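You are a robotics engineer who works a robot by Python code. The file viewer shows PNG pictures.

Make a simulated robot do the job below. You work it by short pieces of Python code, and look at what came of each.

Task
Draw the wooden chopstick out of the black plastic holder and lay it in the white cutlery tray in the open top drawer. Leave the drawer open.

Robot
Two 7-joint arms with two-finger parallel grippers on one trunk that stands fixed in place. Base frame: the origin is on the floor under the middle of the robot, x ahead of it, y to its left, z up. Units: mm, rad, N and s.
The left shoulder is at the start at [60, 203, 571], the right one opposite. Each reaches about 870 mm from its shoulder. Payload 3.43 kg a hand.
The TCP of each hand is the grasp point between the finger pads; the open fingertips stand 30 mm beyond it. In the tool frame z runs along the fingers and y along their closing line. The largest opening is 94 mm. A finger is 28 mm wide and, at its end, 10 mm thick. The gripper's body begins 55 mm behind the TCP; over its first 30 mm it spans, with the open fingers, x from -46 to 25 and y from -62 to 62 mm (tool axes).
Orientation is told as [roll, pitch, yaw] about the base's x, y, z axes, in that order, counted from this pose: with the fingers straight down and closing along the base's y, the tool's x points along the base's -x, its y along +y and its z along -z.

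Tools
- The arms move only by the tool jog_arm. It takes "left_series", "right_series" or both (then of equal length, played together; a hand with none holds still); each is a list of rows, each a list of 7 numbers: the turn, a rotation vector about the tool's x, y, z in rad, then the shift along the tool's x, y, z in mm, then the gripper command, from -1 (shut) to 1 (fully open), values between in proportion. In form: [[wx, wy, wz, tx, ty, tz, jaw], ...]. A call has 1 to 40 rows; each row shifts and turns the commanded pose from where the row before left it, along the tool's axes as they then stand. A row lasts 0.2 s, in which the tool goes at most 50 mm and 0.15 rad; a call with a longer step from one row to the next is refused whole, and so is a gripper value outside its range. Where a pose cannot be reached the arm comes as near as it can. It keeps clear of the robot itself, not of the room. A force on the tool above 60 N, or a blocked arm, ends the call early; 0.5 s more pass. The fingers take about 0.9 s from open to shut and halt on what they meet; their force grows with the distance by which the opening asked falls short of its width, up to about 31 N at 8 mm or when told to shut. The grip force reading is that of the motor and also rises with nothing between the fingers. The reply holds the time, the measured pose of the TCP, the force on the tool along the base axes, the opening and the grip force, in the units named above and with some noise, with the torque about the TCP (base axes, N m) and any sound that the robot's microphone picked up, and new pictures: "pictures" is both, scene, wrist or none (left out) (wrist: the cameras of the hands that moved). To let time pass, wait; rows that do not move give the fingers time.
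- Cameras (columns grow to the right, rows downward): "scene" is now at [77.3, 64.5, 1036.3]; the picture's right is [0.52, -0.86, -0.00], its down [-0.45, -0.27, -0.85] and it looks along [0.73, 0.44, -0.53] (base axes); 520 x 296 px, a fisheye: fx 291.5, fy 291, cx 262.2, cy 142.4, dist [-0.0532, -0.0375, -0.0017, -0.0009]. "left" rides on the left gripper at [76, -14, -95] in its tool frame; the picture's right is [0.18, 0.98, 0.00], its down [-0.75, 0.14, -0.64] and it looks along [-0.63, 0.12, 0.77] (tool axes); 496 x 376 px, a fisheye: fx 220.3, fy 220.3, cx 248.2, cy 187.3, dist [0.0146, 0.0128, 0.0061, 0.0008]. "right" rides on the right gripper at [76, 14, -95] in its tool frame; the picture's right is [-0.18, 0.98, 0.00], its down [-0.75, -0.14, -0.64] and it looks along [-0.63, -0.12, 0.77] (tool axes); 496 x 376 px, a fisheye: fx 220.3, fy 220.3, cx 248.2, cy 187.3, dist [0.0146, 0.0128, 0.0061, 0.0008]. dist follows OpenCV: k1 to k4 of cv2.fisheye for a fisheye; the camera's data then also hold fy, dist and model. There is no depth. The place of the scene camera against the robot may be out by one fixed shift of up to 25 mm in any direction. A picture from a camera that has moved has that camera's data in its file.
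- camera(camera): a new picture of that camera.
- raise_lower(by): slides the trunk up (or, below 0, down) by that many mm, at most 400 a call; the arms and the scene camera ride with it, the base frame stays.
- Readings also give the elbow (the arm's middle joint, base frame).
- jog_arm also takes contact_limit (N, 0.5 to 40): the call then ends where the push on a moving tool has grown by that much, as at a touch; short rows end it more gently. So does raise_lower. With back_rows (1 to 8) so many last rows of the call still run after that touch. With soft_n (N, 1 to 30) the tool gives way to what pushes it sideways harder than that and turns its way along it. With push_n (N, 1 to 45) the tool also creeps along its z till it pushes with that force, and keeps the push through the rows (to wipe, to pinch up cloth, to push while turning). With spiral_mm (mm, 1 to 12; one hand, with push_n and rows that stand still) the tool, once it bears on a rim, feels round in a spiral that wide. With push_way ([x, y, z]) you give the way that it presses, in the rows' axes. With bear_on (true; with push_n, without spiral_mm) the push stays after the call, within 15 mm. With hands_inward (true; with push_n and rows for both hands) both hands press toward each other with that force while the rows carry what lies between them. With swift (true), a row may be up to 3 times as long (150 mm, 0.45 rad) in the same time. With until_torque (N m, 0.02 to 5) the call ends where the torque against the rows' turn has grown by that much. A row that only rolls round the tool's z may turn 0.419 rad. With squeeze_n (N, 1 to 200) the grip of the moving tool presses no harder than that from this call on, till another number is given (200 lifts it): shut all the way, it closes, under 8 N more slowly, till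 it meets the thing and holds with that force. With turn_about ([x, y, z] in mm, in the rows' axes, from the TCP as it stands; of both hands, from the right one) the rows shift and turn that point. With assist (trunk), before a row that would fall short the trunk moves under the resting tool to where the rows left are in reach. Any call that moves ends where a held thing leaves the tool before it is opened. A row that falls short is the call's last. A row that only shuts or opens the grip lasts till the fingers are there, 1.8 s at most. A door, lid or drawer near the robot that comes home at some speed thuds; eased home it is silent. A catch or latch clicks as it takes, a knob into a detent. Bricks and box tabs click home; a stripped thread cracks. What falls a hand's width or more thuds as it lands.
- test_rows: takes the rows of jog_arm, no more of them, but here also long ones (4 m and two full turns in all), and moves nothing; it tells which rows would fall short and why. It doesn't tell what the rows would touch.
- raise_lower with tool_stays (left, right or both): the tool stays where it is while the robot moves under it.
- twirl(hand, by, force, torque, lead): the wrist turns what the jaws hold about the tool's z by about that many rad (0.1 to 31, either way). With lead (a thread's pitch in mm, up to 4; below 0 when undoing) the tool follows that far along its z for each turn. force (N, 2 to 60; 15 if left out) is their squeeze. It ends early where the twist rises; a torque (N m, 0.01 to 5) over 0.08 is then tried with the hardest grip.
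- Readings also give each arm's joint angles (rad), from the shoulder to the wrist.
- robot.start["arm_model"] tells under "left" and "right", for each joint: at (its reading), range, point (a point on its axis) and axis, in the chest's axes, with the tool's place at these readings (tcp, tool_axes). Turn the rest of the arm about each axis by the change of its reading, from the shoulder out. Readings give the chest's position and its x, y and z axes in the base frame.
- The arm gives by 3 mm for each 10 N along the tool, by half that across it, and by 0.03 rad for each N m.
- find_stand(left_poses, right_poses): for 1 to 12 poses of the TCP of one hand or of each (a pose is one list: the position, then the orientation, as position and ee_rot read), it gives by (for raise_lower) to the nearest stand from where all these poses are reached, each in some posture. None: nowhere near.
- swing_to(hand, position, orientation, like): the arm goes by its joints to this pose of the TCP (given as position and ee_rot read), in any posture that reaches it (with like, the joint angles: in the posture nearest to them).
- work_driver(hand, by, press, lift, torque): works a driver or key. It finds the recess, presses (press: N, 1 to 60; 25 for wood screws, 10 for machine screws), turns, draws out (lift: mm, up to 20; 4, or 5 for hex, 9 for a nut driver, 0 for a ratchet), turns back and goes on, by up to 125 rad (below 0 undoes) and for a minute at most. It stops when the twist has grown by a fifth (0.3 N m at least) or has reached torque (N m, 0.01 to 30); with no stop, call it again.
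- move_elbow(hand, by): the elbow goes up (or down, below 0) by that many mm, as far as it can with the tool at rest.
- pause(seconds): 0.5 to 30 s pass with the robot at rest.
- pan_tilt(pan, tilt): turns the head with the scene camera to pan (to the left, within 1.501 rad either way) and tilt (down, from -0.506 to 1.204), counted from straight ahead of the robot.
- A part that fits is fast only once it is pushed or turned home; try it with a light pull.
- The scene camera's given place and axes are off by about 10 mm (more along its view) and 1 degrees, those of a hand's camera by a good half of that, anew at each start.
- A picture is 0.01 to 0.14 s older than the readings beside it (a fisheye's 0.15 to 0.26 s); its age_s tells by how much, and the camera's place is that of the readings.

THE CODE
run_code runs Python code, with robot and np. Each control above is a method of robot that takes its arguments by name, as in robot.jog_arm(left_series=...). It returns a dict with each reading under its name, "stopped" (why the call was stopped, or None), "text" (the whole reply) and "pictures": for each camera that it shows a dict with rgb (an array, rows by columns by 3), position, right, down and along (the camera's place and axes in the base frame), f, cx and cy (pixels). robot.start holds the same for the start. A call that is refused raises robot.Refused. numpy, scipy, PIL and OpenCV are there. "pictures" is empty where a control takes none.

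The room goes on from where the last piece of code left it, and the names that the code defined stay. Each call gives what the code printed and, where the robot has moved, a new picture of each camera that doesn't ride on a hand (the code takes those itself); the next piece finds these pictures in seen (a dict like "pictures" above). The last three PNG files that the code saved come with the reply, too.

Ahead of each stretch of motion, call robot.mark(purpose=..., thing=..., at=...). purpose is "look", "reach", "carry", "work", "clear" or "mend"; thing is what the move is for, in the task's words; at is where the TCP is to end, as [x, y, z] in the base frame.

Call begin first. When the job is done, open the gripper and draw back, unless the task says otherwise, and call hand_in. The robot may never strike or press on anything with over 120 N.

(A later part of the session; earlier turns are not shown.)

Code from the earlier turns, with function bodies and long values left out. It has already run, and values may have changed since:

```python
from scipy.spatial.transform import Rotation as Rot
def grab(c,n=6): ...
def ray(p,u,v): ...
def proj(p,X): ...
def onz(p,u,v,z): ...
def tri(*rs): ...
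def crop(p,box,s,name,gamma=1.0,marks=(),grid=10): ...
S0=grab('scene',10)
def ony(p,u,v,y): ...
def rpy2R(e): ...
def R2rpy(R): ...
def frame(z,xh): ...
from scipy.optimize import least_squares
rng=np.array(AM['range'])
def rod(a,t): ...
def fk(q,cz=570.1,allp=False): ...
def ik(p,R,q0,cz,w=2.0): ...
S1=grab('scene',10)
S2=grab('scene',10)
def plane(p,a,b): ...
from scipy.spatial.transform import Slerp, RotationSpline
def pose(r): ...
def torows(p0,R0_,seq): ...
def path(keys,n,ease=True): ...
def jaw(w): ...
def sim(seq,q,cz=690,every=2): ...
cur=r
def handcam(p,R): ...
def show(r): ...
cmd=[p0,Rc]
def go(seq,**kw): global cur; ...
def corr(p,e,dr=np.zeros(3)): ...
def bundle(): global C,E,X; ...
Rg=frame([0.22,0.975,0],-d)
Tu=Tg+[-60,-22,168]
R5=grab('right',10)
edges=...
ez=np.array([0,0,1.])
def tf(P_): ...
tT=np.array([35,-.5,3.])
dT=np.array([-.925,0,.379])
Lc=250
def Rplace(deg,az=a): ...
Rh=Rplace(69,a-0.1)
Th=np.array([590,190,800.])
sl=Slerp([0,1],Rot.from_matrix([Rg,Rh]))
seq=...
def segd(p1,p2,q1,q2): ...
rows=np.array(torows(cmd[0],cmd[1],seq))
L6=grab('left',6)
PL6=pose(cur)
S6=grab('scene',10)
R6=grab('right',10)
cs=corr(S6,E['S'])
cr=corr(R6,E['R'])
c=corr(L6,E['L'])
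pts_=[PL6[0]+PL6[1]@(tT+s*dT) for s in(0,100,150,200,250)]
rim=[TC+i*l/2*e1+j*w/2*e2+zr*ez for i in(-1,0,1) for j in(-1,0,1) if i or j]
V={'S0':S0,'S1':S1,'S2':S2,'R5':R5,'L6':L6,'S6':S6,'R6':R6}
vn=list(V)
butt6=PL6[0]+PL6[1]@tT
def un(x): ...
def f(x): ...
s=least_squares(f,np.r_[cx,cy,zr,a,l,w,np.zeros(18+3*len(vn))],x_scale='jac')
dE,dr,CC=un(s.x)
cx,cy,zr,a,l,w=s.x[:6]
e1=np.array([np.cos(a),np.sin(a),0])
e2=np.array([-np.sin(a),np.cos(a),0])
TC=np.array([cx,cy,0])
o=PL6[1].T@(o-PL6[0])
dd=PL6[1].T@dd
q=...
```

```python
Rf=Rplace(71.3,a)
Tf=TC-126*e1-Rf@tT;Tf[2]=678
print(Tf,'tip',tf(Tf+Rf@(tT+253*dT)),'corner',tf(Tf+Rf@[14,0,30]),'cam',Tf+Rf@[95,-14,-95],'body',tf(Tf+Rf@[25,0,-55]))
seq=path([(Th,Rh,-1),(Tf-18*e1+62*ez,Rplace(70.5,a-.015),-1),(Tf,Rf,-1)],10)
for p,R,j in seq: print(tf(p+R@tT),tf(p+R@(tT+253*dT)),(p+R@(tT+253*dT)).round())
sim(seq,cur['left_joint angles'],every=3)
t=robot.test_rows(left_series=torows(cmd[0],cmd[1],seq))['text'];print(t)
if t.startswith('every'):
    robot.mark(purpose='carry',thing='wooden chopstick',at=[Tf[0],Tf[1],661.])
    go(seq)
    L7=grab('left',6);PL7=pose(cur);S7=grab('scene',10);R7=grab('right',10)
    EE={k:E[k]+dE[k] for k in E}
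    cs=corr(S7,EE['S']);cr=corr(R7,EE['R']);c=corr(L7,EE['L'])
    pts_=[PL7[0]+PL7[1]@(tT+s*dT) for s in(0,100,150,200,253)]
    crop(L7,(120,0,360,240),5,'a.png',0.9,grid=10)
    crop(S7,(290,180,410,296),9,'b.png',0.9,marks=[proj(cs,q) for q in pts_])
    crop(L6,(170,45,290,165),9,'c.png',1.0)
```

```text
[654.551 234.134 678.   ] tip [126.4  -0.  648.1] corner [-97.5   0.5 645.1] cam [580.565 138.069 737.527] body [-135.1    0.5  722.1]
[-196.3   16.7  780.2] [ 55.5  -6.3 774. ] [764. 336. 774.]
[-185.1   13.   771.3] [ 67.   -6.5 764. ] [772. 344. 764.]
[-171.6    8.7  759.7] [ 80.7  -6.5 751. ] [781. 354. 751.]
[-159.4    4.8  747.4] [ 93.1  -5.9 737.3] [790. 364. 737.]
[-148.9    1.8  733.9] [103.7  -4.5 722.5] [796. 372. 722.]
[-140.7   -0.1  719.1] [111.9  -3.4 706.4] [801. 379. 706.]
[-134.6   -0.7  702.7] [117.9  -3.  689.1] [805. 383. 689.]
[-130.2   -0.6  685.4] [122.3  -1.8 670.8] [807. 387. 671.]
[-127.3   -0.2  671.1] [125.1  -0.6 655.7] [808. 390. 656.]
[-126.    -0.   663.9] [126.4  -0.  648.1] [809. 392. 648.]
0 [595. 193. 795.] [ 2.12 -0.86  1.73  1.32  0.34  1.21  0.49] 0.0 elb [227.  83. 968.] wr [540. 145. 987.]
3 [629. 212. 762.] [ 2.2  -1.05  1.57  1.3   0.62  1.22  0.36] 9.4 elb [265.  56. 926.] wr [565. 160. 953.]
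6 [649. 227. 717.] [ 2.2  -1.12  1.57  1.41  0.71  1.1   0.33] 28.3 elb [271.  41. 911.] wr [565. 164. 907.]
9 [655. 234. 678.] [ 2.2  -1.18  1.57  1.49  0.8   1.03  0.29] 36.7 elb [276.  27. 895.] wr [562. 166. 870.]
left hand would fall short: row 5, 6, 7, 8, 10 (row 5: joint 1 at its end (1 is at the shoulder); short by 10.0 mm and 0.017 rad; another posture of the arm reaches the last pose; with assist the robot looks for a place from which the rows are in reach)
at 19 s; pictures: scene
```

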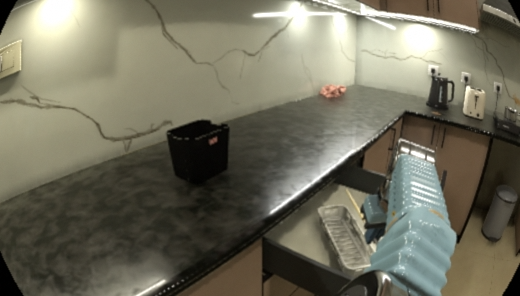

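```python
qn=np.array(cur['left_joint angles'])
def ikmin(p,R,cz):
    def f(q):
        a_,b=fk(q,cz);return np.r_[a_-p,300*Rot.from_matrix(b@R.T).as_rotvec(),5*(q[0]-1.5),.3*(q-qn)]
    s=least_squares(f,qn);return s.x,np.linalg.norm(s.fun[:3])
def placepose(pitch,roll,zc,off=0,daz=0):
    az=a+daz;e=np.array([np.cos(az),np.sin(az),0])
    R=rod(e,-np.radians(roll))@Rplace(67.7,az)
    R=rod(np.cross(ez,e),np.radians(pitch))@R
    T=TC+off*e2-126*e-R@tT
    low=min((R@[x,y,30])[2] for x in(-14,14) for y in(-12,12));T[2]=zc-low
    return T,R
for roll in(0,10,15,20,25,30):
  for daz in (0,-.1):
    T,R=placepose(3.5,roll,629,0,daz)
    out=[ikmin(T,R,cz) for cz in(690,630,570)]
    sq=path([(Th,Rh,-1),(T-18*e1+79*ez,R,-1),(T,R,-1)],10)
    print(roll,daz,T.round(),[o[0][0].round(2) for o in out],out[0][0].round(2),robot.test_rows(left_series=torows(cmd[0],cmd[1],sq))['text'][:170])
```

```text
0 0 [655. 234. 662.] [np.float64(2.37), np.float64(2.38), np.float64(2.42)] [ 2.37 -1.24  1.58  1.28  0.86  1.17  0.3 ] left hand would fall short: row 5, 6, 7, 8 (row 5: joint 1 at its end (1 is at the shoulder); short by 20.0 mm and 0.035 rad; another posture of the arm reaches the last 
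0 -0.1 [648. 241. 662.] [np.float64(2.36), np.float64(2.36), np.float64(2.39)] [ 2.36 -1.22  1.58  1.34  0.88  1.13  0.15] left hand would fall short: row 5, 6, 7, 8, 9 (row 5: joint 1 at its end (1 is at the shoulder); short by 14.0 mm and 0.017 rad; another posture of the arm reaches the la
10 0 [653. 236. 663.] [np.float64(2.34), np.float64(2.33), np.float64(2.35)] [ 2.34 -1.19  1.58  1.42  1.02  1.06  0.19] left hand would fall short: row 6, 7, 8, 9 (row 6: joint 1 at its end (1 is at the shoulder); short by 14.0 mm and 0.0 rad; another posture of the arm reaches the last po
10 -0.1 [646. 243. 663.] [np.float64(2.34), np.float64(2.33), np.float64(2.34)] [ 2.34 -1.17  1.58  1.46  1.05  1.06  0.04] left hand would fall short: row 6, 7, 8, 9 (row 6: joint 1 at its end (1 is at the shoulder); short by 10.0 mm and 0.0 rad; another posture of the arm reaches the last po
15 0 [652. 237. 664.] [np.float64(2.32), np.float64(2.31), np.float64(2.32)] [ 2.32 -1.17  1.58  1.49  1.11  1.02  0.13] left hand would fall short: row 7, 8, 9 (row 7: joint 1 at its end (1 is at the shoulder); short by 17.0 mm and 0.0 rad; another posture of the arm reaches the last pose;
15 -0.1 [645. 244. 664.] [np.float64(2.33), np.float64(2.31), np.float64(2.32)] [ 2.33 -1.14  1.58  1.52  1.15  1.04 -0.03] left hand would fall short: row 7, 8, 9 (row 7: joint 1 at its end (1 is at the shoulder); short by 21.0 mm and 0.0 rad; another posture of the arm reaches the last pose;
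20 0 [651. 238. 664.] [np.float64(2.31), np.float64(2.29), np.float64(2.29)] [ 2.31 -1.15  1.58  1.55  1.22  0.99  0.05] left hand would fall short: row 8, 9, 10 (row 8: joint 1 at its end (1 is at the shoulder); short by 15.0 mm and 0.0 rad; another posture of the arm reaches the last pose
20 -0.1 [645. 245. 664.] [np.float64(2.33), np.float64(2.3), np.float64(2.3)] [ 2.33 -1.12  1.58  1.57  1.25  1.02 -0.1 ] left hand would fall short: row 7, 8, 9, 10 (row 7: joint 1 at its end (1 is at the shoulder); short by 5.0 mm and 0.0 rad; another posture of the arm reaches the last po
25 0 [650. 239. 664.] [np.float64(2.3), np.float64(2.27), np.float64(2.27)] [ 2.3  -1.13  1.58  1.61  1.33  0.97 -0.03] left hand would fall short: row 9, 10 (row 9: joint 1 at its end (1 is at the shoulder); short by 23.0 mm and 0.0 rad; another posture of the arm reaches the last pose; w
25 -0.1 [644. 246. 664.] [np.float64(2.33), np.float64(2.29), np.float64(2.28)] [ 2.33 -1.11  1.58  1.62  1.36  1.02 -0.17] left hand would fall short: row 8, 9 (row 8: joint 1 at its end (1 is at the shoulder); short by 18.0 mm and 0.0 rad; another posture of the arm reaches the last pose; wi
30 0 [649. 240. 663.] [np.float64(2.3), np.float64(2.26), np.float64(2.25)] [ 2.3  -1.12  1.58  1.67  1.46  0.97 -0.12] left hand would fall short: row 9, 10 (row 9: joint 1 at its end (1 is at the shoulder); short by 16.0 mm and 0.0 rad; another posture of the arm reaches the last pose; w
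30 -0.1 [643. 247. 663.] [np.float64(2.33), np.float64(2.29), np.float64(2.27)] [ 2.33 -1.1   1.58  1.67  1.47  1.03 -0.25] left hand would fall short: row 8, 9, 10 (row 8: joint 1 at its end (1 is at the shoulder); short by 9.0 mm and 0.0 rad; another posture of the arm reaches the last pose;
at 19 s; pictures: scene
```

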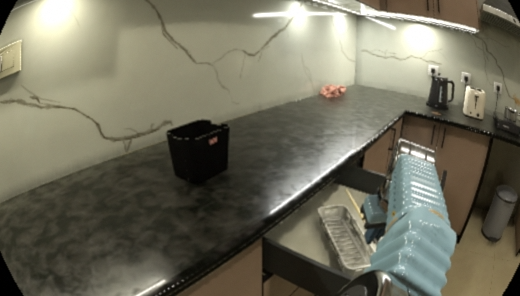

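```python
def ikj1(p,R,j1,cz=690):
    q0=np.array([j1,.8,j1,1.2,-.3,1.3,.7])
    def f(q):
        a_,b=fk(q,cz);return np.r_[a_-p,300*Rot.from_matrix(b@R.T).as_rotvec(),10*(q[0]-j1)]
    s=least_squares(f,q0);return s.x,np.linalg.norm(s.fun[:3])
T2=np.array([615,203,775.]);R2=Rplace(70,a-.04)
for j1 in(-.9,-.6,-.3,0,.3,.5):
    q1,e=ikj1(T2,R2,j1);print('j1',j1,q1.round(2),round(e,1),'elbow',fk(q1,690,True)[2][3].round())
    for s_ in np.linspace(0,1,9)[1:-1]:
        p,R,A=fk(qn+(q1-qn)*s_,690,True);print('   ',p.round(),'dev',round(segd(Th,T2,p,p)),'tip',(p+R@(tT+253*dT)).round(),'elb',A[3].round())
```

```text
j1 -0.9 [-0.9   0.83 -1.24  1.26  0.23  1.19  0.61] 0.0 elbow [249. 107. 964.]
    [525. 222. 965.] dev 181 tip [691. 369. 984.] elb [ 121.  121. 1021.]
    [ 468.  296. 1038.] dev 288 tip [ 626.  451. 1056.] elb [  60.  194. 1036.]
    [ 460.  374. 1022.] dev 316 tip [ 618.  530. 1010.] elb [  51.  275. 1029.]
    [500. 409. 947.] dev 279 tip [659. 555. 892.] elb [  91.  331. 1010.]
    [555. 389. 851.] dev 208 tip [708. 523. 762.] elb [160. 341. 991.]
    [594. 334. 772.] dev 132 tip [739. 467. 670.] elb [226. 299. 978.]
    [612. 271. 740.] dev 76 tip [759. 416. 659.] elb [262. 213. 970.]
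j1 -0.6 [-0.6   0.59 -0.55  1.26 -0.35  1.21  0.97] 0.0 elbow [248. 195. 980.]
    [533. 207. 946.] dev 158 tip [699. 353. 965.] elb [ 131.  110. 1016.]
    [ 478.  257. 1026.] dev 261 tip [ 635.  411. 1055.] elb [  68.  168. 1034.]
    [ 456.  320. 1039.] dev 304 tip [ 609.  481. 1052.] elb [  45.  238. 1034.]
    [ 476.  364. 1000.] dev 289 tip [629. 524. 983.] elb [  62.  298. 1023.]
    [522. 367. 932.] dev 231 tip [675. 521. 885.] elb [ 111.  330. 1008.]
    [569. 329. 858.] dev 153 tip [720. 479. 795.] elb [172. 322. 995.]
    [601. 269. 800.] dev 72 tip [753. 421. 742.] elb [224. 274. 986.]
j1 -0.3 [-0.3   0.54 -0.05  1.26 -0.63  1.29  1.14] 0.0 elbow [257. 242. 971.]
    [538. 202. 930.] dev 141 tip [705. 348. 944.] elb [ 139.  109. 1014.]
    [ 488.  241. 1006.] dev 236 tip [ 646.  395. 1032.] elb [  81.  160. 1033.]
    [ 462.  294. 1029.] dev 282 tip [ 615.  455. 1046.] elb [  54.  224. 1036.]
    [ 471.  337. 1007.] dev 280 tip [ 622.  500. 1000.] elb [  62.  284. 1027.]
    [508. 349. 954.] dev 236 tip [658. 510. 923.] elb [ 101.  323. 1012.]
    [554. 325. 888.] dev 165 tip [704. 482. 841.] elb [157. 331. 997.]
    [592. 272. 824.] dev 84 tip [744. 426. 777.] elb [215. 302. 983.]
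j1 0 [-0.    0.57  0.44  1.26 -0.89  1.41  1.26] 0.0 elbow [272. 281. 952.]
    [541. 200. 915.] dev 125 tip [708. 346. 923.] elb [ 147.  111. 1012.]
    [496. 232. 985.] dev 212 tip [ 657.  384. 1003.] elb [  93.  161. 1032.]
    [ 470.  277. 1011.] dev 258 tip [ 625.  436. 1024.] elb [  67.  222. 1036.]
    [473. 317. 998.] dev 263 tip [625. 480. 994.] elb [  72.  281. 1027.]
    [502. 334. 956.] dev 230 tip [652. 496. 933.] elb [ 105.  324. 1011.]
    [544. 319. 898.] dev 168 tip [694. 478. 861.] elb [158. 342. 992.]
    [586. 272. 835.] dev 89 tip [738. 429. 795.] elb [218. 328. 972.]
j1 0.3 [ 0.3   0.74  1.05  1.26 -1.24  1.64  1.39] 0.0 elbow [302. 325. 904.]
    [540. 198. 900.] dev 112 tip [709. 342. 897.] elb [ 153.  118. 1012.]
    [497. 227. 961.] dev 190 tip [663. 375. 966.] elb [ 105.  173. 1032.]
    [472. 267. 986.] dev 234 tip [633. 420. 987.] elb [  82.  237. 1034.]
    [472. 305. 979.] dev 243 tip [629. 461. 969.] elb [  88.  298. 1022.]
    [496. 324. 946.] dev 219 tip [651. 482. 922.] elb [122. 346. 999.]
    [537. 315. 896.] dev 167 tip [690. 473. 862.] elb [176. 370. 970.]
    [580. 274. 837.] dev 92 tip [735. 430. 801.] elb [240. 363. 938.]
j1 0.5 [ 0.4   1.04  1.57  1.26 -1.68  1.97  1.43] 0.0 elbow [346. 340. 828.]
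    [533. 195. 894.] dev 110 tip [705. 335. 881.] elb [ 153.  129. 1015.]
    [486. 224. 951.] dev 187 tip [659. 363. 943.] elb [ 107.  194. 1033.]
    [459. 266. 976.] dev 232 tip [631. 406. 966.] elb [  89.  268. 1029.]
    [460. 306. 970.] dev 244 tip [630. 449. 954.] elb [ 104.  336. 1007.]
    [487. 329. 940.] dev 223 tip [653. 474. 917.] elb [147. 385. 971.]
    [531. 322. 893.] dev 172 tip [695. 470. 863.] elb [211. 405. 927.]
    [579. 280. 836.] dev 97 tip [740. 429. 805.] elb [282. 390. 878.]
at 19 s; pictures: none, as the robot has not moved
```

```python
Tend=Tf-16*ez
def clear(P_):
    dy=max(383-P_[1],0);dz=max(P_[2]-808,0);return np.hypot(dy,dz)
res=[]
for x in(480,520,560,590):
 for y in(150,190,230):
  for z in(820,860,900):
   for j1 in(-.3,0,.2):
    M=np.array([x,y,z],float);RM=Rplace(68,a-.12)
    q1,e=ikj1(M,RM,j1)
    if e>.5 or np.any(q1<rng[:,0]+.1) or np.any(q1>rng[:,1]-.1): continue
    ps=[];cl=1e9
    for s_ in np.linspace(0,1,17):
        p,R=fk(qn+(q1-qn)*s_,690);ps.append(p);cl=min(cl,clear(p+R@(tT+255*dT)),clear(p+R@(tT+170*dT)))
    ps=np.array(ps);dev=max(segd(Th,M,p,p) for p in ps)
    ln=np.linalg.norm(np.diff(ps,axis=0),axis=1).sum()+np.linalg.norm(M-Tend)
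    res.append((round(ln),round(dev),round(cl),x,y,z,j1,q1))
ok=sorted([r_ for r_ in res if r_[1]<192 and r_[2]>50],key=lambda t:t[0])
print(len(res),len(ok))
for r_ in ok[:14]:
    M=np.array(r_[3:6],float);q=r_[7]
    for p,R,j in path([(M,RM,-1),(Tf-22*e1+62*ez,Rf,-1),(Tend,Rf,-1)],12): q,e,_=ik(p,R,q,690)
    print(r_[:7],r_[7].round(2),'end',q.round(2),round(e,1),fk(q,690,True)[2][3].round())
```

```text
103 0
at 19 s; pictures: none, as the robot has not moved
```

```python
for r_ in sorted(res,key=lambda t:t[1])[:10]: print(r_[:7],r_[7].round(2))
def evalsw(q0,P0,M,RM,j1):
    q1,e=ikj1(M,RM,j1)
    if e>.5 or np.any(q1<rng[:,0]+.08) or np.any(q1>rng[:,1]-.08): return None
    ps=[];cl=1e9
    for s_ in np.linspace(0,1,17):
        p,R=fk(q0+(q1-q0)*s_,690);ps.append(p);cl=min(cl,clear(p+R@(tT+255*dT)),clear(p+R@(tT+170*dT)))
    ps=np.array(ps);dev=max(segd(P0,M,p,p) for p in ps)
    ln=np.linalg.norm(P0-Th)+np.linalg.norm(np.diff(ps,axis=0),axis=1).sum()+np.linalg.norm(M-Tend)
    return round(ln),round(dev),round(cl),M,q1
res2=[]
for x in(440,480,520):
 for y in(230,270,310):
  for z in(870,910,950):
   for j1 in(-.2,.1):
    o=evalsw(qn,Th,np.array([x,y,z],float),RM,j1)
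    if o: res2.append(o)
for o in sorted(res2,key=lambda t:t[0]):
    if o[1]<195 and o[2]>35:
        q=o[4]
        for p,R,j in path([(o[3],RM,-1),(np.array([590,200,800.]),Rh,-1),(Tend,Rf,-1)],12): q,e,_=ik(p,R,q,690)
        print(o[:4],o[4].round(2),'end',q.round(2),round(e,1),fk(q,690,True)[2][3].round())
```

```text
5  0.41  1.71 -0.64  1.38  1.02] end [ 0.06  0.72  0.32  1.28 -0.9   1.19  1.29] 0.0 [311. 288. 912.]
(697, 127, 45, array([480., 270., 870.])) [ 0.1   0.07  0.42  1.58 -0.69  1.4   1.03] end [ 0.06  0.72  0.33  1.28 -0.91  1.19  1.29] 0.0 [311. 288. 912.]
(698, 151, 46, array([520., 230., 870.])) [ 0.1   0.24  0.57  1.44 -0.79  1.49  1.14] end [ 0.12  0.73  0.44  1.28 -0.98  1.23  1.32] 0.0 [314. 298. 905.]
(706, 82, 46, array([440., 230., 910.])) [ 0.1   0.02  0.57  1.56 -0.67  1.55  1.11] end [ 0.12  0.73  0.42  1.28 -0.97  1.23  1.32] 0.0 [313. 297. 906.]
(715, 108, 46, array([480., 230., 910.])) [ 0.1   0.15  0.6   1.44 -0.74  1.58  1.11] end [ 0.13  0.74  0.45  1.28 -0.98  1.24  1.33] 0.0 [314. 299. 904.]
(716, 153, 45, array([520., 270., 870.])) [ 0.1   0.2   0.44  1.44 -0.74  1.44  1.02] end [ 0.07  0.72  0.35  1.28 -0.92  1.2   1.3 ] 0.0 [312. 290. 911.]
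(727, 122, 46, array([440., 230., 870.])) [-0.2  -0.01  0.23  1.71 -0.66  1.43  1.14] end [-0.06  0.7   0.12  1.28 -0.77  1.13  1.23] 0.0 [307. 268. 923.]
(728, 92, 46, array([440., 270., 910.])) [ 0.1  -0.03  0.45  1.57 -0.64  1.51  0.99] end [ 0.08  0.72  0.35  1.28 -0.92  1.2   1.3 ] 0.0 [312. 290. 910.]
(729, 128, 45, array([440., 310., 870.])) [ 0.1  -0.08  0.29  1.69 -0.62  1.35  0.91] end [ 0.03  0.71  0.26  1.28 -0.86  1.17  1.28] 0.0 [310. 282. 916.]
(730, 139, 45, array([480., 310., 870.])) [ 0.1   0.04  0.31  1.57 -0.66  1.37  0.91] end [ 0.02  0.71  0.26  1.28 -0.86  1.17  1.27] 0.0 [310. 281. 916.]
(733, 145, 46, array([480., 230., 870.])) [-0.2   0.1   0.2   1.58 -0.68  1.43  1.12] end [-0.06  0.7   0.11  1.28 -0.76  1.12  1.23] 0.0 [307. 266. 923.]
(735, 111, 46, array([480., 270., 910.])) [ 0.1   0.1   0.47  1.44 -0.7   1.53  0.99] end [ 0.08  0.72  0.36  1.28 -0.93  1.21  1.31] 0.0 [312. 291. 910.]
(743, 139, 46, array([520., 230., 910.])) [ 0.1   0.28  0.65  1.28 -0.83  1.63  1.1 ] end [ 0.16  0.75  0.5   1.28 -1.02  1.25  1.34] 0.0 [315. 304. 900.]
(747, 161, 45, array([520., 310., 870.])) [ 0.1   0.17  0.33  1.42 -0.69  1.4   0.91] end [ 0.03  0.71  0.27  1.28 -0.87  1.17  1.28] 0.0 [310. 282. 915.]
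(749, 129, 45, array([440., 270., 870.])) [-0.2  -0.05  0.12  1.71 -0.65  1.39  1.04] end [-0.09  0.7   0.06  1.28 -0.73  1.11  1.21] 0.0 [306. 261. 926.]
(750, 70, 46, array([440., 230., 950.])) [ 0.1   0.07  0.64  1.4  -0.7   1.69  1.08] end [ 0.14  0.74  0.47  1.28 -1.    1.24  1.33] 0.0 [315. 302. 902.]
(753, 148, 45, array([480., 270., 870.])) [-0.2   0.06  0.1   1.58 -0.66  1.39  1.01] end [-0.1   0.7   0.04  1.28 -0.72  1.11  1.2 ] 0.0 [306. 260. 926.]
(756, 174, 46, array([520., 230., 870.])) [-0.2   0.22  0.19  1.44 -0.7   1.44  1.08] end [-0.07  0.7   0.1   1.28 -0.76  1.12  1.22] 0.0 [307. 265. 924.]
(760, 103, 46, array([440., 230., 910.])) [-0.2   0.02  0.27  1.56 -0.66  1.55  1.1 ] end [-0.04  0.7   0.15  1.28 -0.79  1.14  1.24] 0.0 [308. 270. 922.]
(760, 140, 46, array([520., 270., 910.])) [ 0.1   0.23  0.51  1.28 -0.77  1.58  0.99] end [ 0.1   0.73  0.4   1.28 -0.95  1.22  1.31] 0.0 [313. 294. 907.]
(761, 114, 46, array([440., 310., 910.])) [ 0.1  -0.06  0.34  1.55 -0.62  1.47  0.87] end [ 0.04  0.71  0.29  1.28 -0.88  1.18  1.28] 0.0 [310. 284. 914.]
(766, 123, 46, array([480., 310., 910.])) [ 0.1   0.07  0.36  1.42 -0.66  1.49  0.88] end [ 0.04  0.71  0.29  1.28 -0.88  1.18  1.28] 0.0 [311. 284. 914.]
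(767, 98, 46, array([480., 230., 950.])) [ 0.1   0.2   0.69  1.26 -0.8   1.73  1.08] end [ 0.17  0.75  0.52  1.28 -1.03  1.26  1.35] 0.0 [316. 306. 898.]
(771, 81, 46, array([440., 270., 950.])) [ 0.1   0.02  0.51  1.4  -0.67  1.64  0.96] end [ 0.1   0.73  0.39  1.28 -0.95  1.21  1.31] 0.0 [313. 294. 908.]
(772, 129, 46, array([480., 230., 910.])) [-0.2   0.13  0.25  1.44 -0.69  1.55  1.07] end [-0.05  0.7   0.14  1.28 -0.78  1.13  1.24] 0.0 [308. 269. 922.]
(772, 175, 45, array([520., 270., 870.])) [-0.2   0.18  0.08  1.44 -0.67  1.4   0.98] end [-0.11  0.7   0.03  1.28 -0.71  1.1   1.2 ] 0.0 [306. 258. 927.]
(781, 111, 46, array([440., 270., 910.])) [-0.2  -0.02  0.16  1.57 -0.65  1.51  0.99] end [-0.08  0.7   0.08  1.28 -0.74  1.12  1.22] 0.0 [307. 264. 925.]
(782, 144, 45, array([440., 310., 870.])) [-0.2  -0.08  0.02  1.69 -0.64  1.36  0.93] end [-0.13  0.7  -0.    1.28 -0.69  1.09  1.19] 0.0 [306. 255. 928.]
(784, 101, 46, array([480., 270., 950.])) [ 0.1   0.15  0.55  1.26 -0.74  1.68  0.96] end [ 0.11  0.73  0.42  1.28 -0.96  1.22  1.32] 0.0 [313. 297. 906.]
(784, 159, 45, array([480., 310., 870.])) [-0.2   0.04 -0.01  1.57 -0.64  1.36  0.9 ] end [-0.14  0.7  -0.02  1.28 -0.67  1.09  1.18] 0.0 [305. 253. 929.]
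(789, 148, 46, array([520., 310., 910.])) [ 0.1   0.2   0.39  1.27 -0.72  1.53  0.87] end [ 0.05  0.72  0.31  1.28 -0.89  1.19  1.29] 0.0 [311. 286. 913.]
(790, 133, 46, array([480., 270., 910.])) [-0.2   0.09  0.14  1.44 -0.66  1.51  0.97] end [-0.09  0.7   0.07  1.28 -0.73  1.11  1.21] 0.0 [307. 262. 925.]
(801, 161, 46, array([520., 230., 910.])) [-0.2   0.25  0.24  1.28 -0.71  1.57  1.04] end [-0.05  0.7   0.14  1.28 -0.78  1.13  1.24] 0.0 [308. 269. 922.]
(802, 182, 45, array([520., 310., 870.])) [-0.2   0.16 -0.03  1.42 -0.63  1.37  0.87] end [-0.16  0.7  -0.05  1.28 -0.66  1.08  1.17] 0.0 [305. 250. 930.]
(803, 91, 46, array([440., 230., 950.])) [-0.2   0.06  0.32  1.4  -0.68  1.67  1.06] end [-0.02  0.7   0.18  1.28 -0.81  1.15  1.25] 0.0 [308. 274. 920.]
(804, 104, 46, array([440., 310., 950.])) [ 0.1  -0.01  0.39  1.39 -0.64  1.6   0.84] end [ 0.06  0.72  0.32  1.28 -0.9   1.19  1.29] 0.0 [311. 287. 912.]
(804, 134, 46, array([520., 230., 950.])) [ 0.1   0.36  0.79  1.09 -0.93  1.8   1.07] end [ 0.22  0.77  0.62  1.28 -1.1   1.3   1.37] 0.0 [319. 315. 890.]
(814, 126, 46, array([440., 310., 910.])) [-0.2  -0.05  0.06  1.55 -0.64  1.48  0.89] end [-0.12  0.7   0.02  1.28 -0.7   1.1   1.2 ] 0.0 [306. 257. 927.]
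(815, 112, 46, array([480., 310., 950.])) [ 0.1   0.12  0.43  1.25 -0.7   1.63  0.84] end [ 0.07  0.72  0.33  1.28 -0.91  1.19  1.3 ] 0.0 [311. 289. 911.]
(817, 161, 46, array([520., 270., 910.])) [-0.2   0.21  0.12  1.28 -0.67  1.53  0.93] end [-0.1   0.7   0.06  1.28 -0.73  1.11  1.21] 0.0 [306. 261. 926.]
(818, 133, 46, array([520., 270., 950.])) [ 0.1   0.29  0.62  1.09 -0.84  1.73  0.95] end [ 0.15  0.74  0.49  1.28 -1.01  1.25  1.34] 0.0 [315. 303. 901.]
(820, 142, 46, array([480., 310., 910.])) [-0.2   0.06  0.03  1.42 -0.64  1.48  0.86] end [-0.13  0.7   0.    1.28 -0.69  1.09  1.19] 0.0 [306. 255. 928.]
(822, 120, 46, array([480., 230., 950.])) [-0.2   0.17  0.31  1.26 -0.72  1.68  1.03] end [-0.02  0.7   0.18  1.28 -0.81  1.15  1.25] 0.0 [308. 274. 920.]
(823, 96, 46, array([440., 270., 950.])) [-0.2   0.01  0.2   1.4  -0.66  1.64  0.95] end [-0.06  0.7   0.11  1.28 -0.76  1.12  1.23] 0.0 [307. 266. 923.]
(839, 121, 46, array([480., 270., 950.])) [-0.2   0.13  0.19  1.26 -0.68  1.64  0.92] end [-0.07  0.7   0.1   1.28 -0.76  1.12  1.22] 0.0 [307. 266. 924.]
(845, 167, 46, array([520., 310., 910.])) [-0.2   0.19  0.01  1.27 -0.63  1.49  0.82] end [-0.14  0.7  -0.02  1.28 -0.67  1.09  1.18] 0.0 [305. 253. 929.]
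(845, 140, 46, array([520., 310., 950.])) [ 0.1   0.26  0.48  1.08 -0.78  1.68  0.83] end [ 0.09  0.72  0.38  1.28 -0.94  1.21  1.31] 0.0 [312. 293. 909.]
(855, 114, 46, array([440., 310., 950.])) [-0.2  -0.01  0.1   1.39 -0.64  1.61  0.84] end [-0.1   0.7   0.04  1.28 -0.72  1.11  1.21] 0.0 [306. 260. 926.]
(859, 154, 46, array([520., 230., 950.])) [-0.2   0.3   0.31  1.09 -0.76  1.71  0.99] end [-0.02  0.7   0.19  1.28 -0.82  1.15  1.25] 0.0 [309. 275. 919.]
(868, 129, 46, array([480., 310., 950.])) [-0.2   0.11  0.08  1.25 -0.65  1.61  0.81] end [-0.11  0.7   0.03  1.28 -0.71  1.1   1.2 ] 0.0 [306. 258. 927.]
(874, 153, 46, array([520., 270., 950.])) [-0.2   0.26  0.18  1.09 -0.7   1.67  0.88] end [-0.07  0.7   0.1   1.28 -0.75  1.12  1.22] 0.0 [307. 265. 924.]
(900, 157, 46, array([520., 310., 950.])) [-0.2   0.24  0.06  1.08 -0.65  1.63  0.77] end [-0.12  0.7   0.01  1.28 -0.69  1.1   1.19] 0.0 [306. 256. 928.]
at 19 s; pictures: none, as the robot has not moved
```

```python
M=np.array([505,205,860.]);RM=Rplace(68,a-.12)
o=evalsw(qn,Th,M,RM,0.05);print(o);q1=o[4]
for s_ in np.linspace(0,1,11):
    p,R,A=fk(qn+(q1-qn)*s_,690,True);print('   ',p.round(),'tip',(p+R@(tT+255*dT)).round(),'elb',A[3].round(),'wr',A[5].round())
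if o[1]<190 and o[2]>40:
    robot.mark(purpose='carry',thing='wooden chopstick',at=M.tolist())
    try:
        cur=robot.swing_to(hand='left',position=M.tolist(),orientation=R2rpy(RM).tolist(),like=q1.tolist());show(cur)
        cmd[:]=pose(cur) if cur['stopped'] else [M,RM]
        L7=grab('left',3);crop(L7,(0,0,496,376),2,'a.png',0.9,grid=20)
        seq=path([(M,RM,-1),(np.array([590,205,795.]),Rh,-1),(Tf-18*e1+60*ez,Rplace(70.5,a-.015),-1),(Tf,Rf,-1)],12)
        for p,R,j in seq: print(tf(p+R@tT),tf(p+R@(tT+253*dT)),(p+R@(tT+253*dT)).round())
        sim(seq,cur['left_joint angles'],every=3)
        print(robot.test_rows(left_series=torows(cmd[0],cmd[1],seq+[(Tend-8*ez,Rf,-1)]))['text'])
    except robot.Refused as ex: print('refused',ex)
```

```text
(684, 149, 46, array([505., 205., 860.]), array([ 0.05 ,  0.22 ,  0.557,  1.521, -0.779,  1.473,  1.217]))
    [585. 193. 804.] tip [756. 337. 782.] elb [217.  83. 974.] wr [530. 145. 995.]
    [549. 187. 877.] tip [719. 332. 875.] elb [ 164.   93. 1001.] wr [ 474.  137. 1061.]
    [510. 193. 933.] tip [678. 341. 942.] elb [ 116.  115. 1020.] wr [ 420.  145. 1111.]
    [475. 209. 968.] tip [640. 360. 982.] elb [  78.  148. 1031.] wr [ 376.  166. 1143.]
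    [451. 230. 986.] tip [614. 384. 996.] elb [  54.  187. 1036.] wr [ 348.  194. 1159.]
    [439. 250. 986.] tip [601. 406. 989.] elb [  44.  227. 1035.] wr [ 337.  222. 1161.]
    [440. 265. 973.] tip [602. 419. 966.] elb [  49.  264. 1031.] wr [ 343.  242. 1152.]
    [451. 268. 950.] tip [615. 421. 934.] elb [  68.  293. 1024.] wr [ 364.  248. 1135.]
    [469. 259. 922.] tip [634. 409. 899.] elb [  96.  311. 1017.] wr [ 392.  237. 1110.]
    [488. 238. 891.] tip [657. 383. 867.] elb [ 130.  314. 1010.] wr [ 421.  206. 1082.]
    [505. 205. 860.] tip [679. 345. 843.] elb [ 165.  302. 1004.] wr [ 445.  157. 1050.]
refused it found no way there; nothing moved
at 19 s; pictures: scene
```

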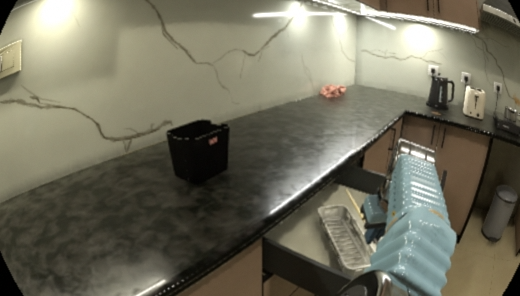

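```python
done=False
for M,j1 in [((475,215,895),.05),((450,225,915),.05),((440,235,945),.05),((440,235,945),.3)]:
    M=np.array(M,float);o=evalsw(qn,Th,M,RM,j1);print(o)
    if not o or o[2]<40: continue
    q1=o[4]
    robot.mark(purpose='carry',thing='wooden chopstick',at=M.tolist())
    try:
        cur=robot.swing_to(hand='left',position=M.tolist(),orientation=R2rpy(RM).tolist(),like=q1.tolist());show(cur);done=True;break
    except robot.Refused as ex: print('refused',ex)
if done:
    cmd[:]=pose(cur) if cur['stopped'] else [M,RM]
    L7=grab('left',3);crop(L7,(0,0,496,376),2,'a.png',0.9,grid=20)
    seq=path([(M,RM,-1),(np.array([590,205,795.]),Rh,-1),(Tf-18*e1+60*ez,Rplace(70.5,a-.015),-1),(Tf,Rf,-1)],13)
    for p,R,j in seq: print(tf(p+R@tT),tf(p+R@(tT+253*dT)),(p+R@(tT+253*dT)).round())
    sim(seq,cur['left_joint angles'],every=3)
    print(robot.test_rows(left_series=torows(cmd[0],cmd[1],seq+[(Tend-8*ez,Rf,-1)]))['text'])
```

```text
(703, 113, 46, array([475., 215., 895.]), array([ 0.05 ,  0.134,  0.562,  1.506, -0.73 ,  1.543,  1.162]))
refused it found no way there; nothing moved
(719, 90, 46, array([450., 225., 915.]), array([ 0.05 ,  0.059,  0.548,  1.514, -0.689,  1.578,  1.117]))
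refused it found no way there; nothing moved
(755, 75, 46, array([440., 235., 945.]), array([ 0.05 ,  0.049,  0.561,  1.424, -0.688,  1.662,  1.064]))
refused it found no way there; nothing moved
(711, 58, 46, array([440., 235., 945.]), array([ 0.3  ,  0.061,  0.832,  1.424, -0.707,  1.674,  1.079]))
refused it found no way there; nothing moved
at 19 s; pictures: scene
```

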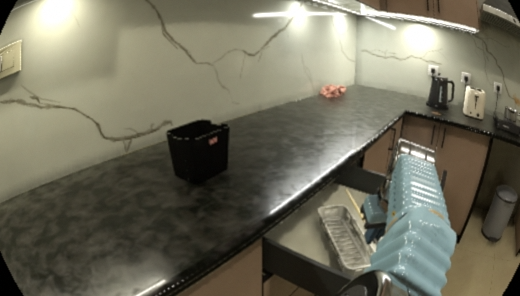

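```python
def ikq(p,R,q0,idx,cz=690):
    def f(q):
        a_,b=fk(q,cz);return np.r_[a_-p,300*Rot.from_matrix(b@R.T).as_rotvec(),10*(q-q0)[idx]]
    s=least_squares(f,q0);return s.x,np.linalg.norm(s.fun[:3])
def showsw(q0,q1,n=7):
    for s_ in np.linspace(0,1,n):
        p,R,A=fk(q0+(q1-q0)*s_,690,True);t=p+R@(tT+255*dT);print('   ',p.round(),'tip',t.round(),round(clear(t)),'elb',A[3].round(),'head',round(np.linalg.norm(A[3]-[35,100,1110])))
for MA in ([430,255,895.],[450,250,890.]):
  for j1 in(1.0,1.4,1.8):
    qa,e=ikq(np.array(MA),RM,np.array([j1,0,j1+.4,1.6,-.5,1.5,1.]),[0]);print(MA,j1,qa.round(2),round(e,1))
    showsw(qn,qa,6)
    qb,e=ikj1(np.array([545,195,840.]),RM,0.05);print('  ->',qb.round(2));showsw(qa,qb,6)
```

```text
[430, 255, 895.0] 1.0 [ 1.   -0.18  1.21  1.65 -0.47  1.38  0.9 ] 0.0
    [585. 193. 804.] tip [756. 337. 782.] 46 elb [217.  83. 974.] head 228
    [537. 194. 866.] tip [707. 340. 856.] 65 elb [ 159.   99. 1005.] head 163
    [492. 207. 904.] tip [660. 355. 899.] 95 elb [ 110.  130. 1025.] head 117
    [457. 225. 919.] tip [625. 374. 913.] 105 elb [  75.  172. 1035.] head 112
    [437. 244. 914.] tip [607. 390. 903.] 95 elb [  58.  218. 1036.] head 141
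    [430. 255. 895.] tip [604. 395. 878.] 70 elb [  61.  263. 1031.] head 182
  -> [ 0.05  0.35  0.58  1.43 -0.86  1.47  1.24]
    [430. 255. 895.] tip [604. 395. 878.] 70 elb [  61.  263. 1031.] head 182
    [446. 262. 899.] tip [620. 402. 880.] 72 elb [  76.  294. 1024.] head 216
    [467. 262. 892.] tip [641. 402. 870.] 62 elb [ 102.  315. 1015.] head 244
    [494. 251. 878.] tip [667. 391. 854.] 46 elb [ 136.  323. 1006.] head 266
    [520. 228. 860.] tip [694. 368. 837.] 32 elb [172. 318. 997.] head 281
    [545. 195. 840.] tip [719. 335. 823.] 50 elb [208. 298. 988.] head 289
[430, 255, 895.0] 1.4 [ 1.4   0.16  1.96  1.65 -0.8   1.6   1.19] 0.0
    [585. 193. 804.] tip [756. 337. 782.] 46 elb [217.  83. 974.] head 228
    [535. 194. 843.] tip [701. 341. 811.] 42 elb [ 170.  123. 1008.] head 170
    [490. 204. 869.] tip [656. 351. 832.] 40 elb [ 130.  174. 1028.] head 146
    [456. 220. 885.] tip [623. 365. 848.] 44 elb [ 103.  233. 1032.] head 169
    [436. 239. 893.] tip [606. 381. 863.] 55 elb [  93.  294. 1022.] head 221
    [430. 255. 895.] tip [604. 395. 878.] 70 elb [  99.  352. 1000.] head 283
  -> [ 0.05  0.35  0.58  1.43 -0.86  1.47  1.24]
    [430. 255. 895.] tip [604. 395. 878.] 70 elb [  99.  352. 1000.] head 283
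    [453. 256. 888.] tip [626. 395. 864.] 56 elb [119. 358. 994.] head 295
    [477. 249. 875.] tip [651. 389. 847.] 39 elb [143. 356. 989.] head 303
    [502. 236. 861.] tip [676. 375. 831.] 24 elb [168. 346. 986.] head 305
    [525. 217. 848.] tip [699. 357. 821.] 29 elb [190. 326. 986.] head 301
    [545. 195. 840.] tip [719. 335. 823.] 50 elb [208. 298. 988.] head 289
[430, 255, 895.0] 1.8 [ 1.8   0.08  2.26  1.65 -0.72  1.53  1.12] 0.0
    [585. 193. 804.] tip [756. 337. 782.] 46 elb [217.  83. 974.] head 228
    [545. 199. 819.] tip [710. 345. 780.] 38 elb [ 186.  125. 1003.] head 187
    [507. 207. 836.] tip [672. 351. 787.] 32 elb [ 156.  172. 1021.] head 166
    [476. 218. 854.] tip [642. 361. 806.] 22 elb [ 128.  223. 1029.] head 174
    [450. 234. 874.] tip [621. 375. 836.] 29 elb [ 104.  277. 1025.] head 208
    [430. 255. 895.] tip [604. 395. 878.] 70 elb [  86.  330. 1011.] head 256
  -> [ 0.05  0.35  0.58  1.43 -0.86  1.47  1.24]
    [430. 255. 895.] tip [604. 395. 878.] 70 elb [  86.  330. 1011.] head 256
    [446. 264. 899.] tip [619. 406. 879.] 71 elb [  97.  347. 1003.] head 277
    [470. 265. 889.] tip [642. 406. 864.] 56 elb [121. 356. 994.] head 294
    [497. 252. 872.] tip [669. 393. 842.] 34 elb [151. 353. 989.] head 303
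    [524. 228. 853.] tip [696. 368. 824.] 22 elb [183. 333. 986.] head 302
    [545. 195. 840.] tip [719. 335. 823.] 50 elb [208. 298. 988.] head 289
[450, 250, 890.0] 1.0 [ 1.    0.05  1.43  1.61 -0.71  1.5   1.1 ] 0.0
    [585. 193. 804.] tip [756. 337. 782.] 46 elb [217.  83. 974.] head 228
    [532. 193. 869.] tip [701. 340. 854.] 63 elb [ 156.  112. 1010.] head 157
    [486. 208. 906.] tip [653. 357. 893.] 89 elb [ 108.  158. 1030.] head 123
    [455. 229. 919.] tip [622. 378. 903.] 96 elb [  81.  214. 1035.] head 144
    [444. 246. 912.] tip [613. 392. 894.] 86 elb [  79.  271. 1029.] head 194
    [450. 250. 890.] tip [624. 390. 873.] 65 elb [ 101.  319. 1014.] head 248
  -> [ 0.05  0.35  0.58  1.43 -0.86  1.47  1.24]
    [450. 250. 890.] tip [624. 390. 873.] 65 elb [ 101.  319. 1014.] head 248
    [467. 251. 887.] tip [641. 392. 867.] 59 elb [ 118.  330. 1007.] head 265
    [487. 247. 878.] tip [660. 387. 855.] 47 elb [ 139.  334. 1001.] head 278
    [507. 235. 866.] tip [680. 376. 842.] 34 elb [162. 330. 995.] head 287
    [527. 218. 853.] tip [701. 358. 830.] 33 elb [186. 318. 991.] head 291
    [545. 195. 840.] tip [719. 335. 823.] 50 elb [208. 298. 988.] head 289
[450, 250, 890.0] 1.4 [ 1.4  -0.04  1.75  1.61 -0.62  1.44  1.03] 0.0
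    [585. 193. 804.] tip [756. 337. 782.] 46 elb [217.  83. 974.] head 228
    [544. 197. 845.] tip [712. 343. 822.] 42 elb [ 173.  112. 1004.] head 175
    [506. 207. 872.] tip [674. 355. 848.] 49 elb [ 136.  151. 1024.] head 142
    [477. 222. 887.] tip [645. 369. 864.] 57 elb [ 108.  197. 1033.] head 144
    [458. 237. 893.] tip [628. 381. 871.] 63 elb [  93.  247. 1032.] head 176
    [450. 250. 890.] tip [624. 390. 873.] 65 elb [  91.  296. 1022.] head 222
  -> [ 0.05  0.35  0.58  1.43 -0.86  1.47  1.24]
    [450. 250. 890.] tip [624. 390. 873.] 65 elb [  91.  296. 1022.] head 222
    [460. 260. 897.] tip [633. 402. 880.] 72 elb [  99.  319. 1014.] head 248
    [478. 261. 892.] tip [651. 403. 870.] 62 elb [ 119.  334. 1005.] head 270
    [501. 251. 877.] tip [673. 392. 852.] 44 elb [147. 337. 997.] head 285
    [525. 228. 858.] tip [697. 369. 833.] 29 elb [179. 325. 991.] head 292
    [545. 195. 840.] tip [719. 335. 823.] 50 elb [208. 298. 988.] head 289
[450, 250, 890.0] 1.8 [ 1.8  -0.01  2.17  1.61 -0.65  1.46  1.05] 0.0
    [585. 193. 804.] tip [756. 337. 782.] 46 elb [217.  83. 974.] head 228
    [550. 200. 821.] tip [716. 346. 786.] 37 elb [ 188.  120. 1000.] head 189
    [517. 208. 838.] tip [683. 354. 796.] 29 elb [ 160.  162. 1019.] head 167
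    [490. 219. 854.] tip [657. 363. 813.] 21 elb [ 134.  207. 1028.] head 167
    [467. 233. 872.] tip [638. 375. 839.] 32 elb [ 112.  255. 1028.] head 191
    [450. 250. 890.] tip [624. 390. 873.] 65 elb [  94.  304. 1020.] head 231
  -> [ 0.05  0.35  0.58  1.43 -0.86  1.47  1.24]
    [450. 250. 890.] tip [624. 390. 873.] 65 elb [  94.  304. 1020.] head 231
    [457. 263. 904.] tip [629. 406. 889.] 81 elb [  95.  326. 1012.] head 254
    [474. 268. 899.] tip [645. 412. 880.] 72 elb [ 113.  343. 1002.] head 277
    [498. 258. 882.] tip [669. 401. 856.] 48 elb [143. 347. 994.] head 293
    [524. 233. 859.] tip [696. 374. 833.] 26 elb [178. 332. 989.] head 298
    [545. 195. 840.] tip [719. 335. 823.] 50 elb [208. 298. 988.] head 289
at 19 s; pictures: none, as the robot has not moved
```

```python
def mincl(q0,q1):
    return min(clear((lambda pr_:pr_[0]+pr_[1]@(tT+255*dT))(fk(q0+(q1-q0)*s_,690))) for s_ in np.linspace(0,1,21))
def swing(M,RM,q1):
    global cur
    q0=np.array(cur['left_joint angles']);print(q1.round(2),'clear',mincl(q0,q1));showsw(q0,q1,6)
    if mincl(q0,q1)<36: return False
    robot.mark(purpose='carry',thing='wooden chopstick',at=M.tolist())
    try: cur=robot.swing_to(hand='left',position=M.tolist(),orientation=R2rpy(RM).tolist(),like=q1.tolist())
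    except robot.Refused as ex: print('refused',ex);return False
    show(cur);cmd[:]=pose(cur) if cur['stopped'] else [M,RM];return not cur['stopped']
MA=np.array([440,238,925.]);qa,e=ikq(MA,RM,np.array([1.4,-.15,1.7,1.6,-.5,1.5,1.]),[0]);print(e)
if e<1 and swing(MA,RM,qa):
    MB=np.array([530,195,870.]);qb,e=ikj1(MB,RM,0.05)
    swing(MB,RM,qb)
    L7=grab('left',3);crop(L7,(0,0,496,376),2,'a.png',0.9,grid=20)
```

```text
4.2915840113384717e-13
[ 1.4  -0.08  1.77  1.51 -0.58  1.54  1.  ] clear 46.3709995704794
    [585. 193. 804.] tip [756. 337. 782.] 46 elb [217.  83. 974.] head 228
    [544. 189. 848.] tip [715. 333. 825.] 53 elb [ 174.  110. 1003.] head 176
    [506. 194. 882.] tip [677. 338. 858.] 67 elb [ 137.  146. 1023.] head 142
    [475. 206. 905.] tip [646. 349. 881.] 81 elb [ 108.  189. 1033.] head 139
    [452. 222. 919.] tip [625. 363. 897.] 92 elb [  92.  236. 1033.] head 166
    [440. 238. 925.] tip [614. 378. 908.] 100 elb [  89.  283. 1026.] head 209
{'stopped': None, 't': 21.0, 'left_position': [440.2, 239.1, 925.3], 'left_ee_rot': [0.0, -0.385, 0.677], 'left_force': [-0.2, -0.3, -0.1], 'left_moment': [0.0, 0.01, -0.01], 'left_gripper_width': 5.7, 'left_gripper_force': 31.0, 'left_joint angles': [1.306, -0.091, 1.665, 1.506, -0.565, 1.534, 0.984], 'left_elbow': [87.0, 281.2, 1025.8], 'chest position': [1.4, 0.2, 689.7]}
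[ 0.05  0.32  0.62  1.39 -0.84  1.55  1.22] clear 58.60075406312238
    [438. 239. 928.] tip [612. 379. 911.] 103 elb [  85.  280. 1027.] head 204
    [446. 252. 933.] tip [619. 394. 917.] 109 elb [  91.  305. 1019.] head 231
    [463. 256. 926.] tip [635. 399. 906.] 98 elb [ 110.  323. 1011.] head 255
    [485. 248. 911.] tip [657. 390. 887.] 79 elb [ 137.  329. 1003.] head 272
    [509. 227. 890.] tip [681. 368. 867.] 60 elb [168. 321. 997.] head 281
    [530. 195. 870.] tip [704. 335. 853.] 66 elb [197. 298. 993.] head 281
refused it found no way there; nothing moved
at 21 s; pictures: scene, a.png
```

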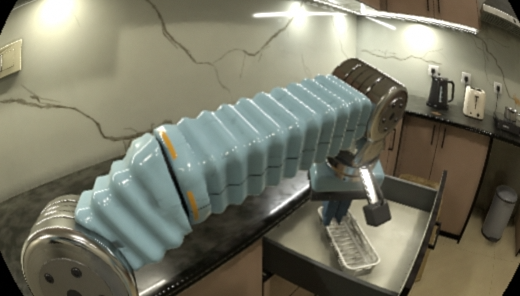

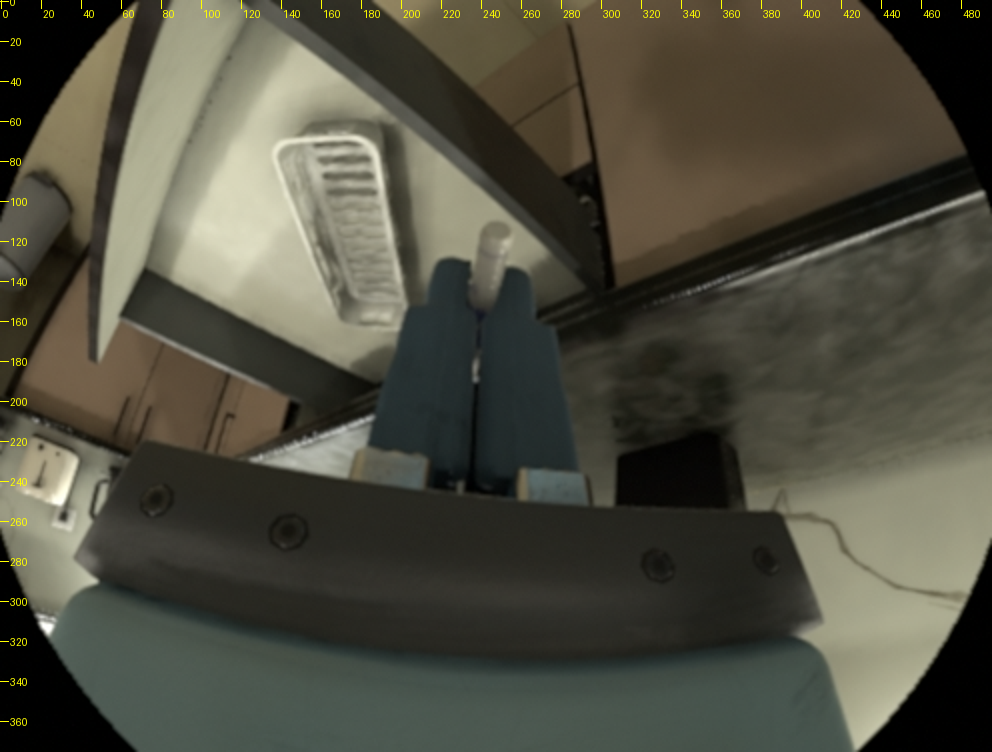

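```python
qn=np.array(cur['left_joint angles'])
for via in ([520,215,870],[500,240,880],[510,200,900],[490,220,870],[520,245,900]):
    sq=path([(MA,RM,-1),(np.array(via,float),RM,-1),(np.array([590,205,795.]),Rh,-1),(Tf-18*e1+60*ez,Rplace(70.5,a-.015),-1),(Tend,Rf,-1)],24)
    print(via);sim(sq,qn,every=5)
    print(robot.test_rows(left_series=torows(cmd[0],cmd[1],sq))['text'])
```

```text
[520, 215, 870]
0 [445. 236. 922.] [ 1.42 -0.15  1.71  1.5  -0.5   1.49  0.94] 0.0 elb [  87.  263. 1030.] wr [ 386.  188. 1112.]
5 [508. 218. 880.] [ 1.86 -0.39  1.91  1.44 -0.25  1.31  0.78] 0.0 elb [ 133.  192. 1028.] wr [ 448.  170. 1070.]
10 [563. 205. 824.] [ 2.1  -0.56  2.03  1.4  -0.1   1.19  0.73] 0.0 elb [ 187.  157. 1009.] wr [ 506.  157. 1015.]
15 [620. 212. 766.] [ 2.2  -1.04  1.58  1.29  0.61  1.23  0.36] 3.5 elb [263.  59. 930.] wr [563. 163. 958.]
20 [653. 229. 698.] [ 2.2  -1.15  1.57  1.45  0.75  1.07  0.31] 31.9 elb [273.  34. 903.] wr [564. 164. 889.]
23 [655. 234. 662.] [ 2.2  -1.21  1.57  1.52  0.84  1.01  0.26] 37.9 elb [278.  21. 886.] wr [562. 164. 855.]
left hand would fall short: row 18, 19, 20, 21, 22 (row 18: joint 1 at its end (1 is at the shoulder); short by 17.0 mm and 0.017 rad; another posture of the arm reaches the last pose; with assist the robot looks for a place from which the rows are in reach)
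[500, 240, 880]
0 [445. 239. 921.] [ 1.41 -0.14  1.7   1.51 -0.51  1.49  0.94] 0.0 elb [  86.  266. 1030.] wr [ 386.  191. 1111.]
5 [506. 238. 875.] [ 1.86 -0.36  1.89  1.47 -0.27  1.28  0.76] 0.0 elb [ 130.  203. 1029.] wr [ 447.  190. 1065.]
10 [562. 212. 822.] [ 2.11 -0.55  2.03  1.41 -0.11  1.18  0.73] 0.0 elb [ 186.  160. 1010.] wr [ 505.  164. 1013.]
15 [620. 211. 767.] [ 2.2  -1.04  1.58  1.29  0.61  1.24  0.36] 3.3 elb [263.  59. 930.] wr [564. 162. 959.]
20 [653. 229. 698.] [ 2.2  -1.15  1.57  1.45  0.75  1.07  0.31] 32.0 elb [273.  34. 903.] wr [564. 164. 889.]
23 [655. 234. 662.] [ 2.2  -1.21  1.57  1.52  0.84  1.01  0.26] 37.9 elb [278.  21. 886.] wr [562. 164. 855.]
left hand would fall short: row 18, 19, 20, 21, 22, 23 (row 18: joint 1 at its end (1 is at the shoulder); short by 14.0 mm and 0.017 rad; another posture of the arm reaches the last pose; with assist the robot looks for a place from which the rows are in reach)
[510, 200, 900]
0 [446. 234. 924.] [ 1.44 -0.16  1.72  1.49 -0.49  1.49  0.93] 0.0 elb [  87.  259. 1031.] wr [ 386.  186. 1114.]
5 [512. 199. 898.] [ 1.89 -0.44  1.93  1.35 -0.21  1.38  0.77] 0.0 elb [ 141.  177. 1026.] wr [ 452.  151. 1088.]
10 [562. 197. 834.] [ 2.09 -0.57  2.03  1.37 -0.09  1.22  0.74] 0.0 elb [ 186.  153. 1009.] wr [ 504.  149. 1025.]
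15 [617. 213. 768.] [ 2.2  -1.02  1.59  1.29  0.59  1.23  0.36] 1.4 elb [262.  62. 933.] wr [563. 164. 960.]
20 [653. 228. 700.] [ 2.2  -1.15  1.57  1.44  0.75  1.07  0.31] 31.6 elb [273.  34. 903.] wr [565. 163. 890.]
23 [655. 234. 662.] [ 2.2  -1.21  1.57  1.52  0.84  1.01  0.26] 37.9 elb [278.  21. 886.] wr [562. 164. 855.]
left hand would fall short: row 18, 19, 20, 21, 22, 23 (row 18: joint 1 at its end (1 is at the shoulder); short by 15.0 mm and 0.017 rad; another posture of the arm reaches the last pose; with assist the robot looks for a place from which the rows are in reach)
[490, 220, 870]
0 [444. 236. 920.] [ 1.39 -0.13  1.7   1.51 -0.52  1.49  0.95] 0.0 elb [  86.  267. 1029.] wr [ 384.  188. 1110.]
5 [495. 218. 865.] [ 1.78 -0.34  1.87  1.54 -0.3   1.27  0.84] 0.0 elb [ 119.  203. 1031.] wr [ 435.  170. 1056.]
10 [558. 205. 818.] [ 2.09 -0.55  2.03  1.43 -0.12  1.17  0.75] 0.0 elb [ 182.  159. 1011.] wr [ 501.  157. 1009.]
15 [621. 212. 767.] [ 2.2  -1.04  1.57  1.29  0.61  1.23  0.36] 4.3 elb [263.  59. 930.] wr [563. 162. 959.]
20 [652. 229. 698.] [ 2.2  -1.15  1.57  1.45  0.75  1.07  0.31] 31.7 elb [274.  34. 903.] wr [564. 164. 889.]
23 [655. 234. 662.] [ 2.2  -1.21  1.57  1.52  0.84  1.01  0.26] 37.9 elb [278.  21. 886.] wr [562. 164. 855.]
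left hand would fall short: row 18, 19, 20, 21, 22 (row 18: joint 1 at its end (1 is at the shoulder); short by 17.0 mm and 0.017 rad; another posture of the arm reaches the last pose; with assist the robot looks for a place from which the rows are in reach)
[520, 245, 900]
0 [447. 239. 924.] [ 1.44 -0.15  1.72  1.49 -0.49  1.49  0.92] 0.0 elb [  87.  261. 1030.] wr [ 387.  191. 1114.]
5 [522. 245. 899.] [ 1.98 -0.41  1.93  1.32 -0.2   1.36  0.68] 0.0 elb [ 150.  193. 1024.] wr [ 462.  196. 1089.]
10 [565. 215. 834.] [ 2.12 -0.56  2.02  1.36 -0.09  1.22  0.7 ] 0.0 elb [ 190.  160. 1008.] wr [ 508.  167. 1025.]
15 [616. 210. 769.] [ 2.2  -1.    1.63  1.28  0.54  1.22  0.39] 0.3 elb [259.  67. 938.] wr [563. 162. 961.]
20 [653. 229. 700.] [ 2.2  -1.15  1.57  1.44  0.75  1.07  0.31] 32.0 elb [273.  35. 904.] wr [564. 164. 890.]
23 [655. 234. 662.] [ 2.2  -1.21  1.57  1.52  0.84  1.01  0.26] 37.9 elb [278.  21. 886.] wr [562. 164. 855.]
left hand would fall short: row 18, 19, 20, 21, 22, 24 (row 18: joint 1 at its end (1 is at the shoulder); short by 13.0 mm and 0.017 rad; another posture of the arm reaches the last pose; with assist the robot looks for a place from which the rows are in reach)
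at 21 s; pictures: scene
```

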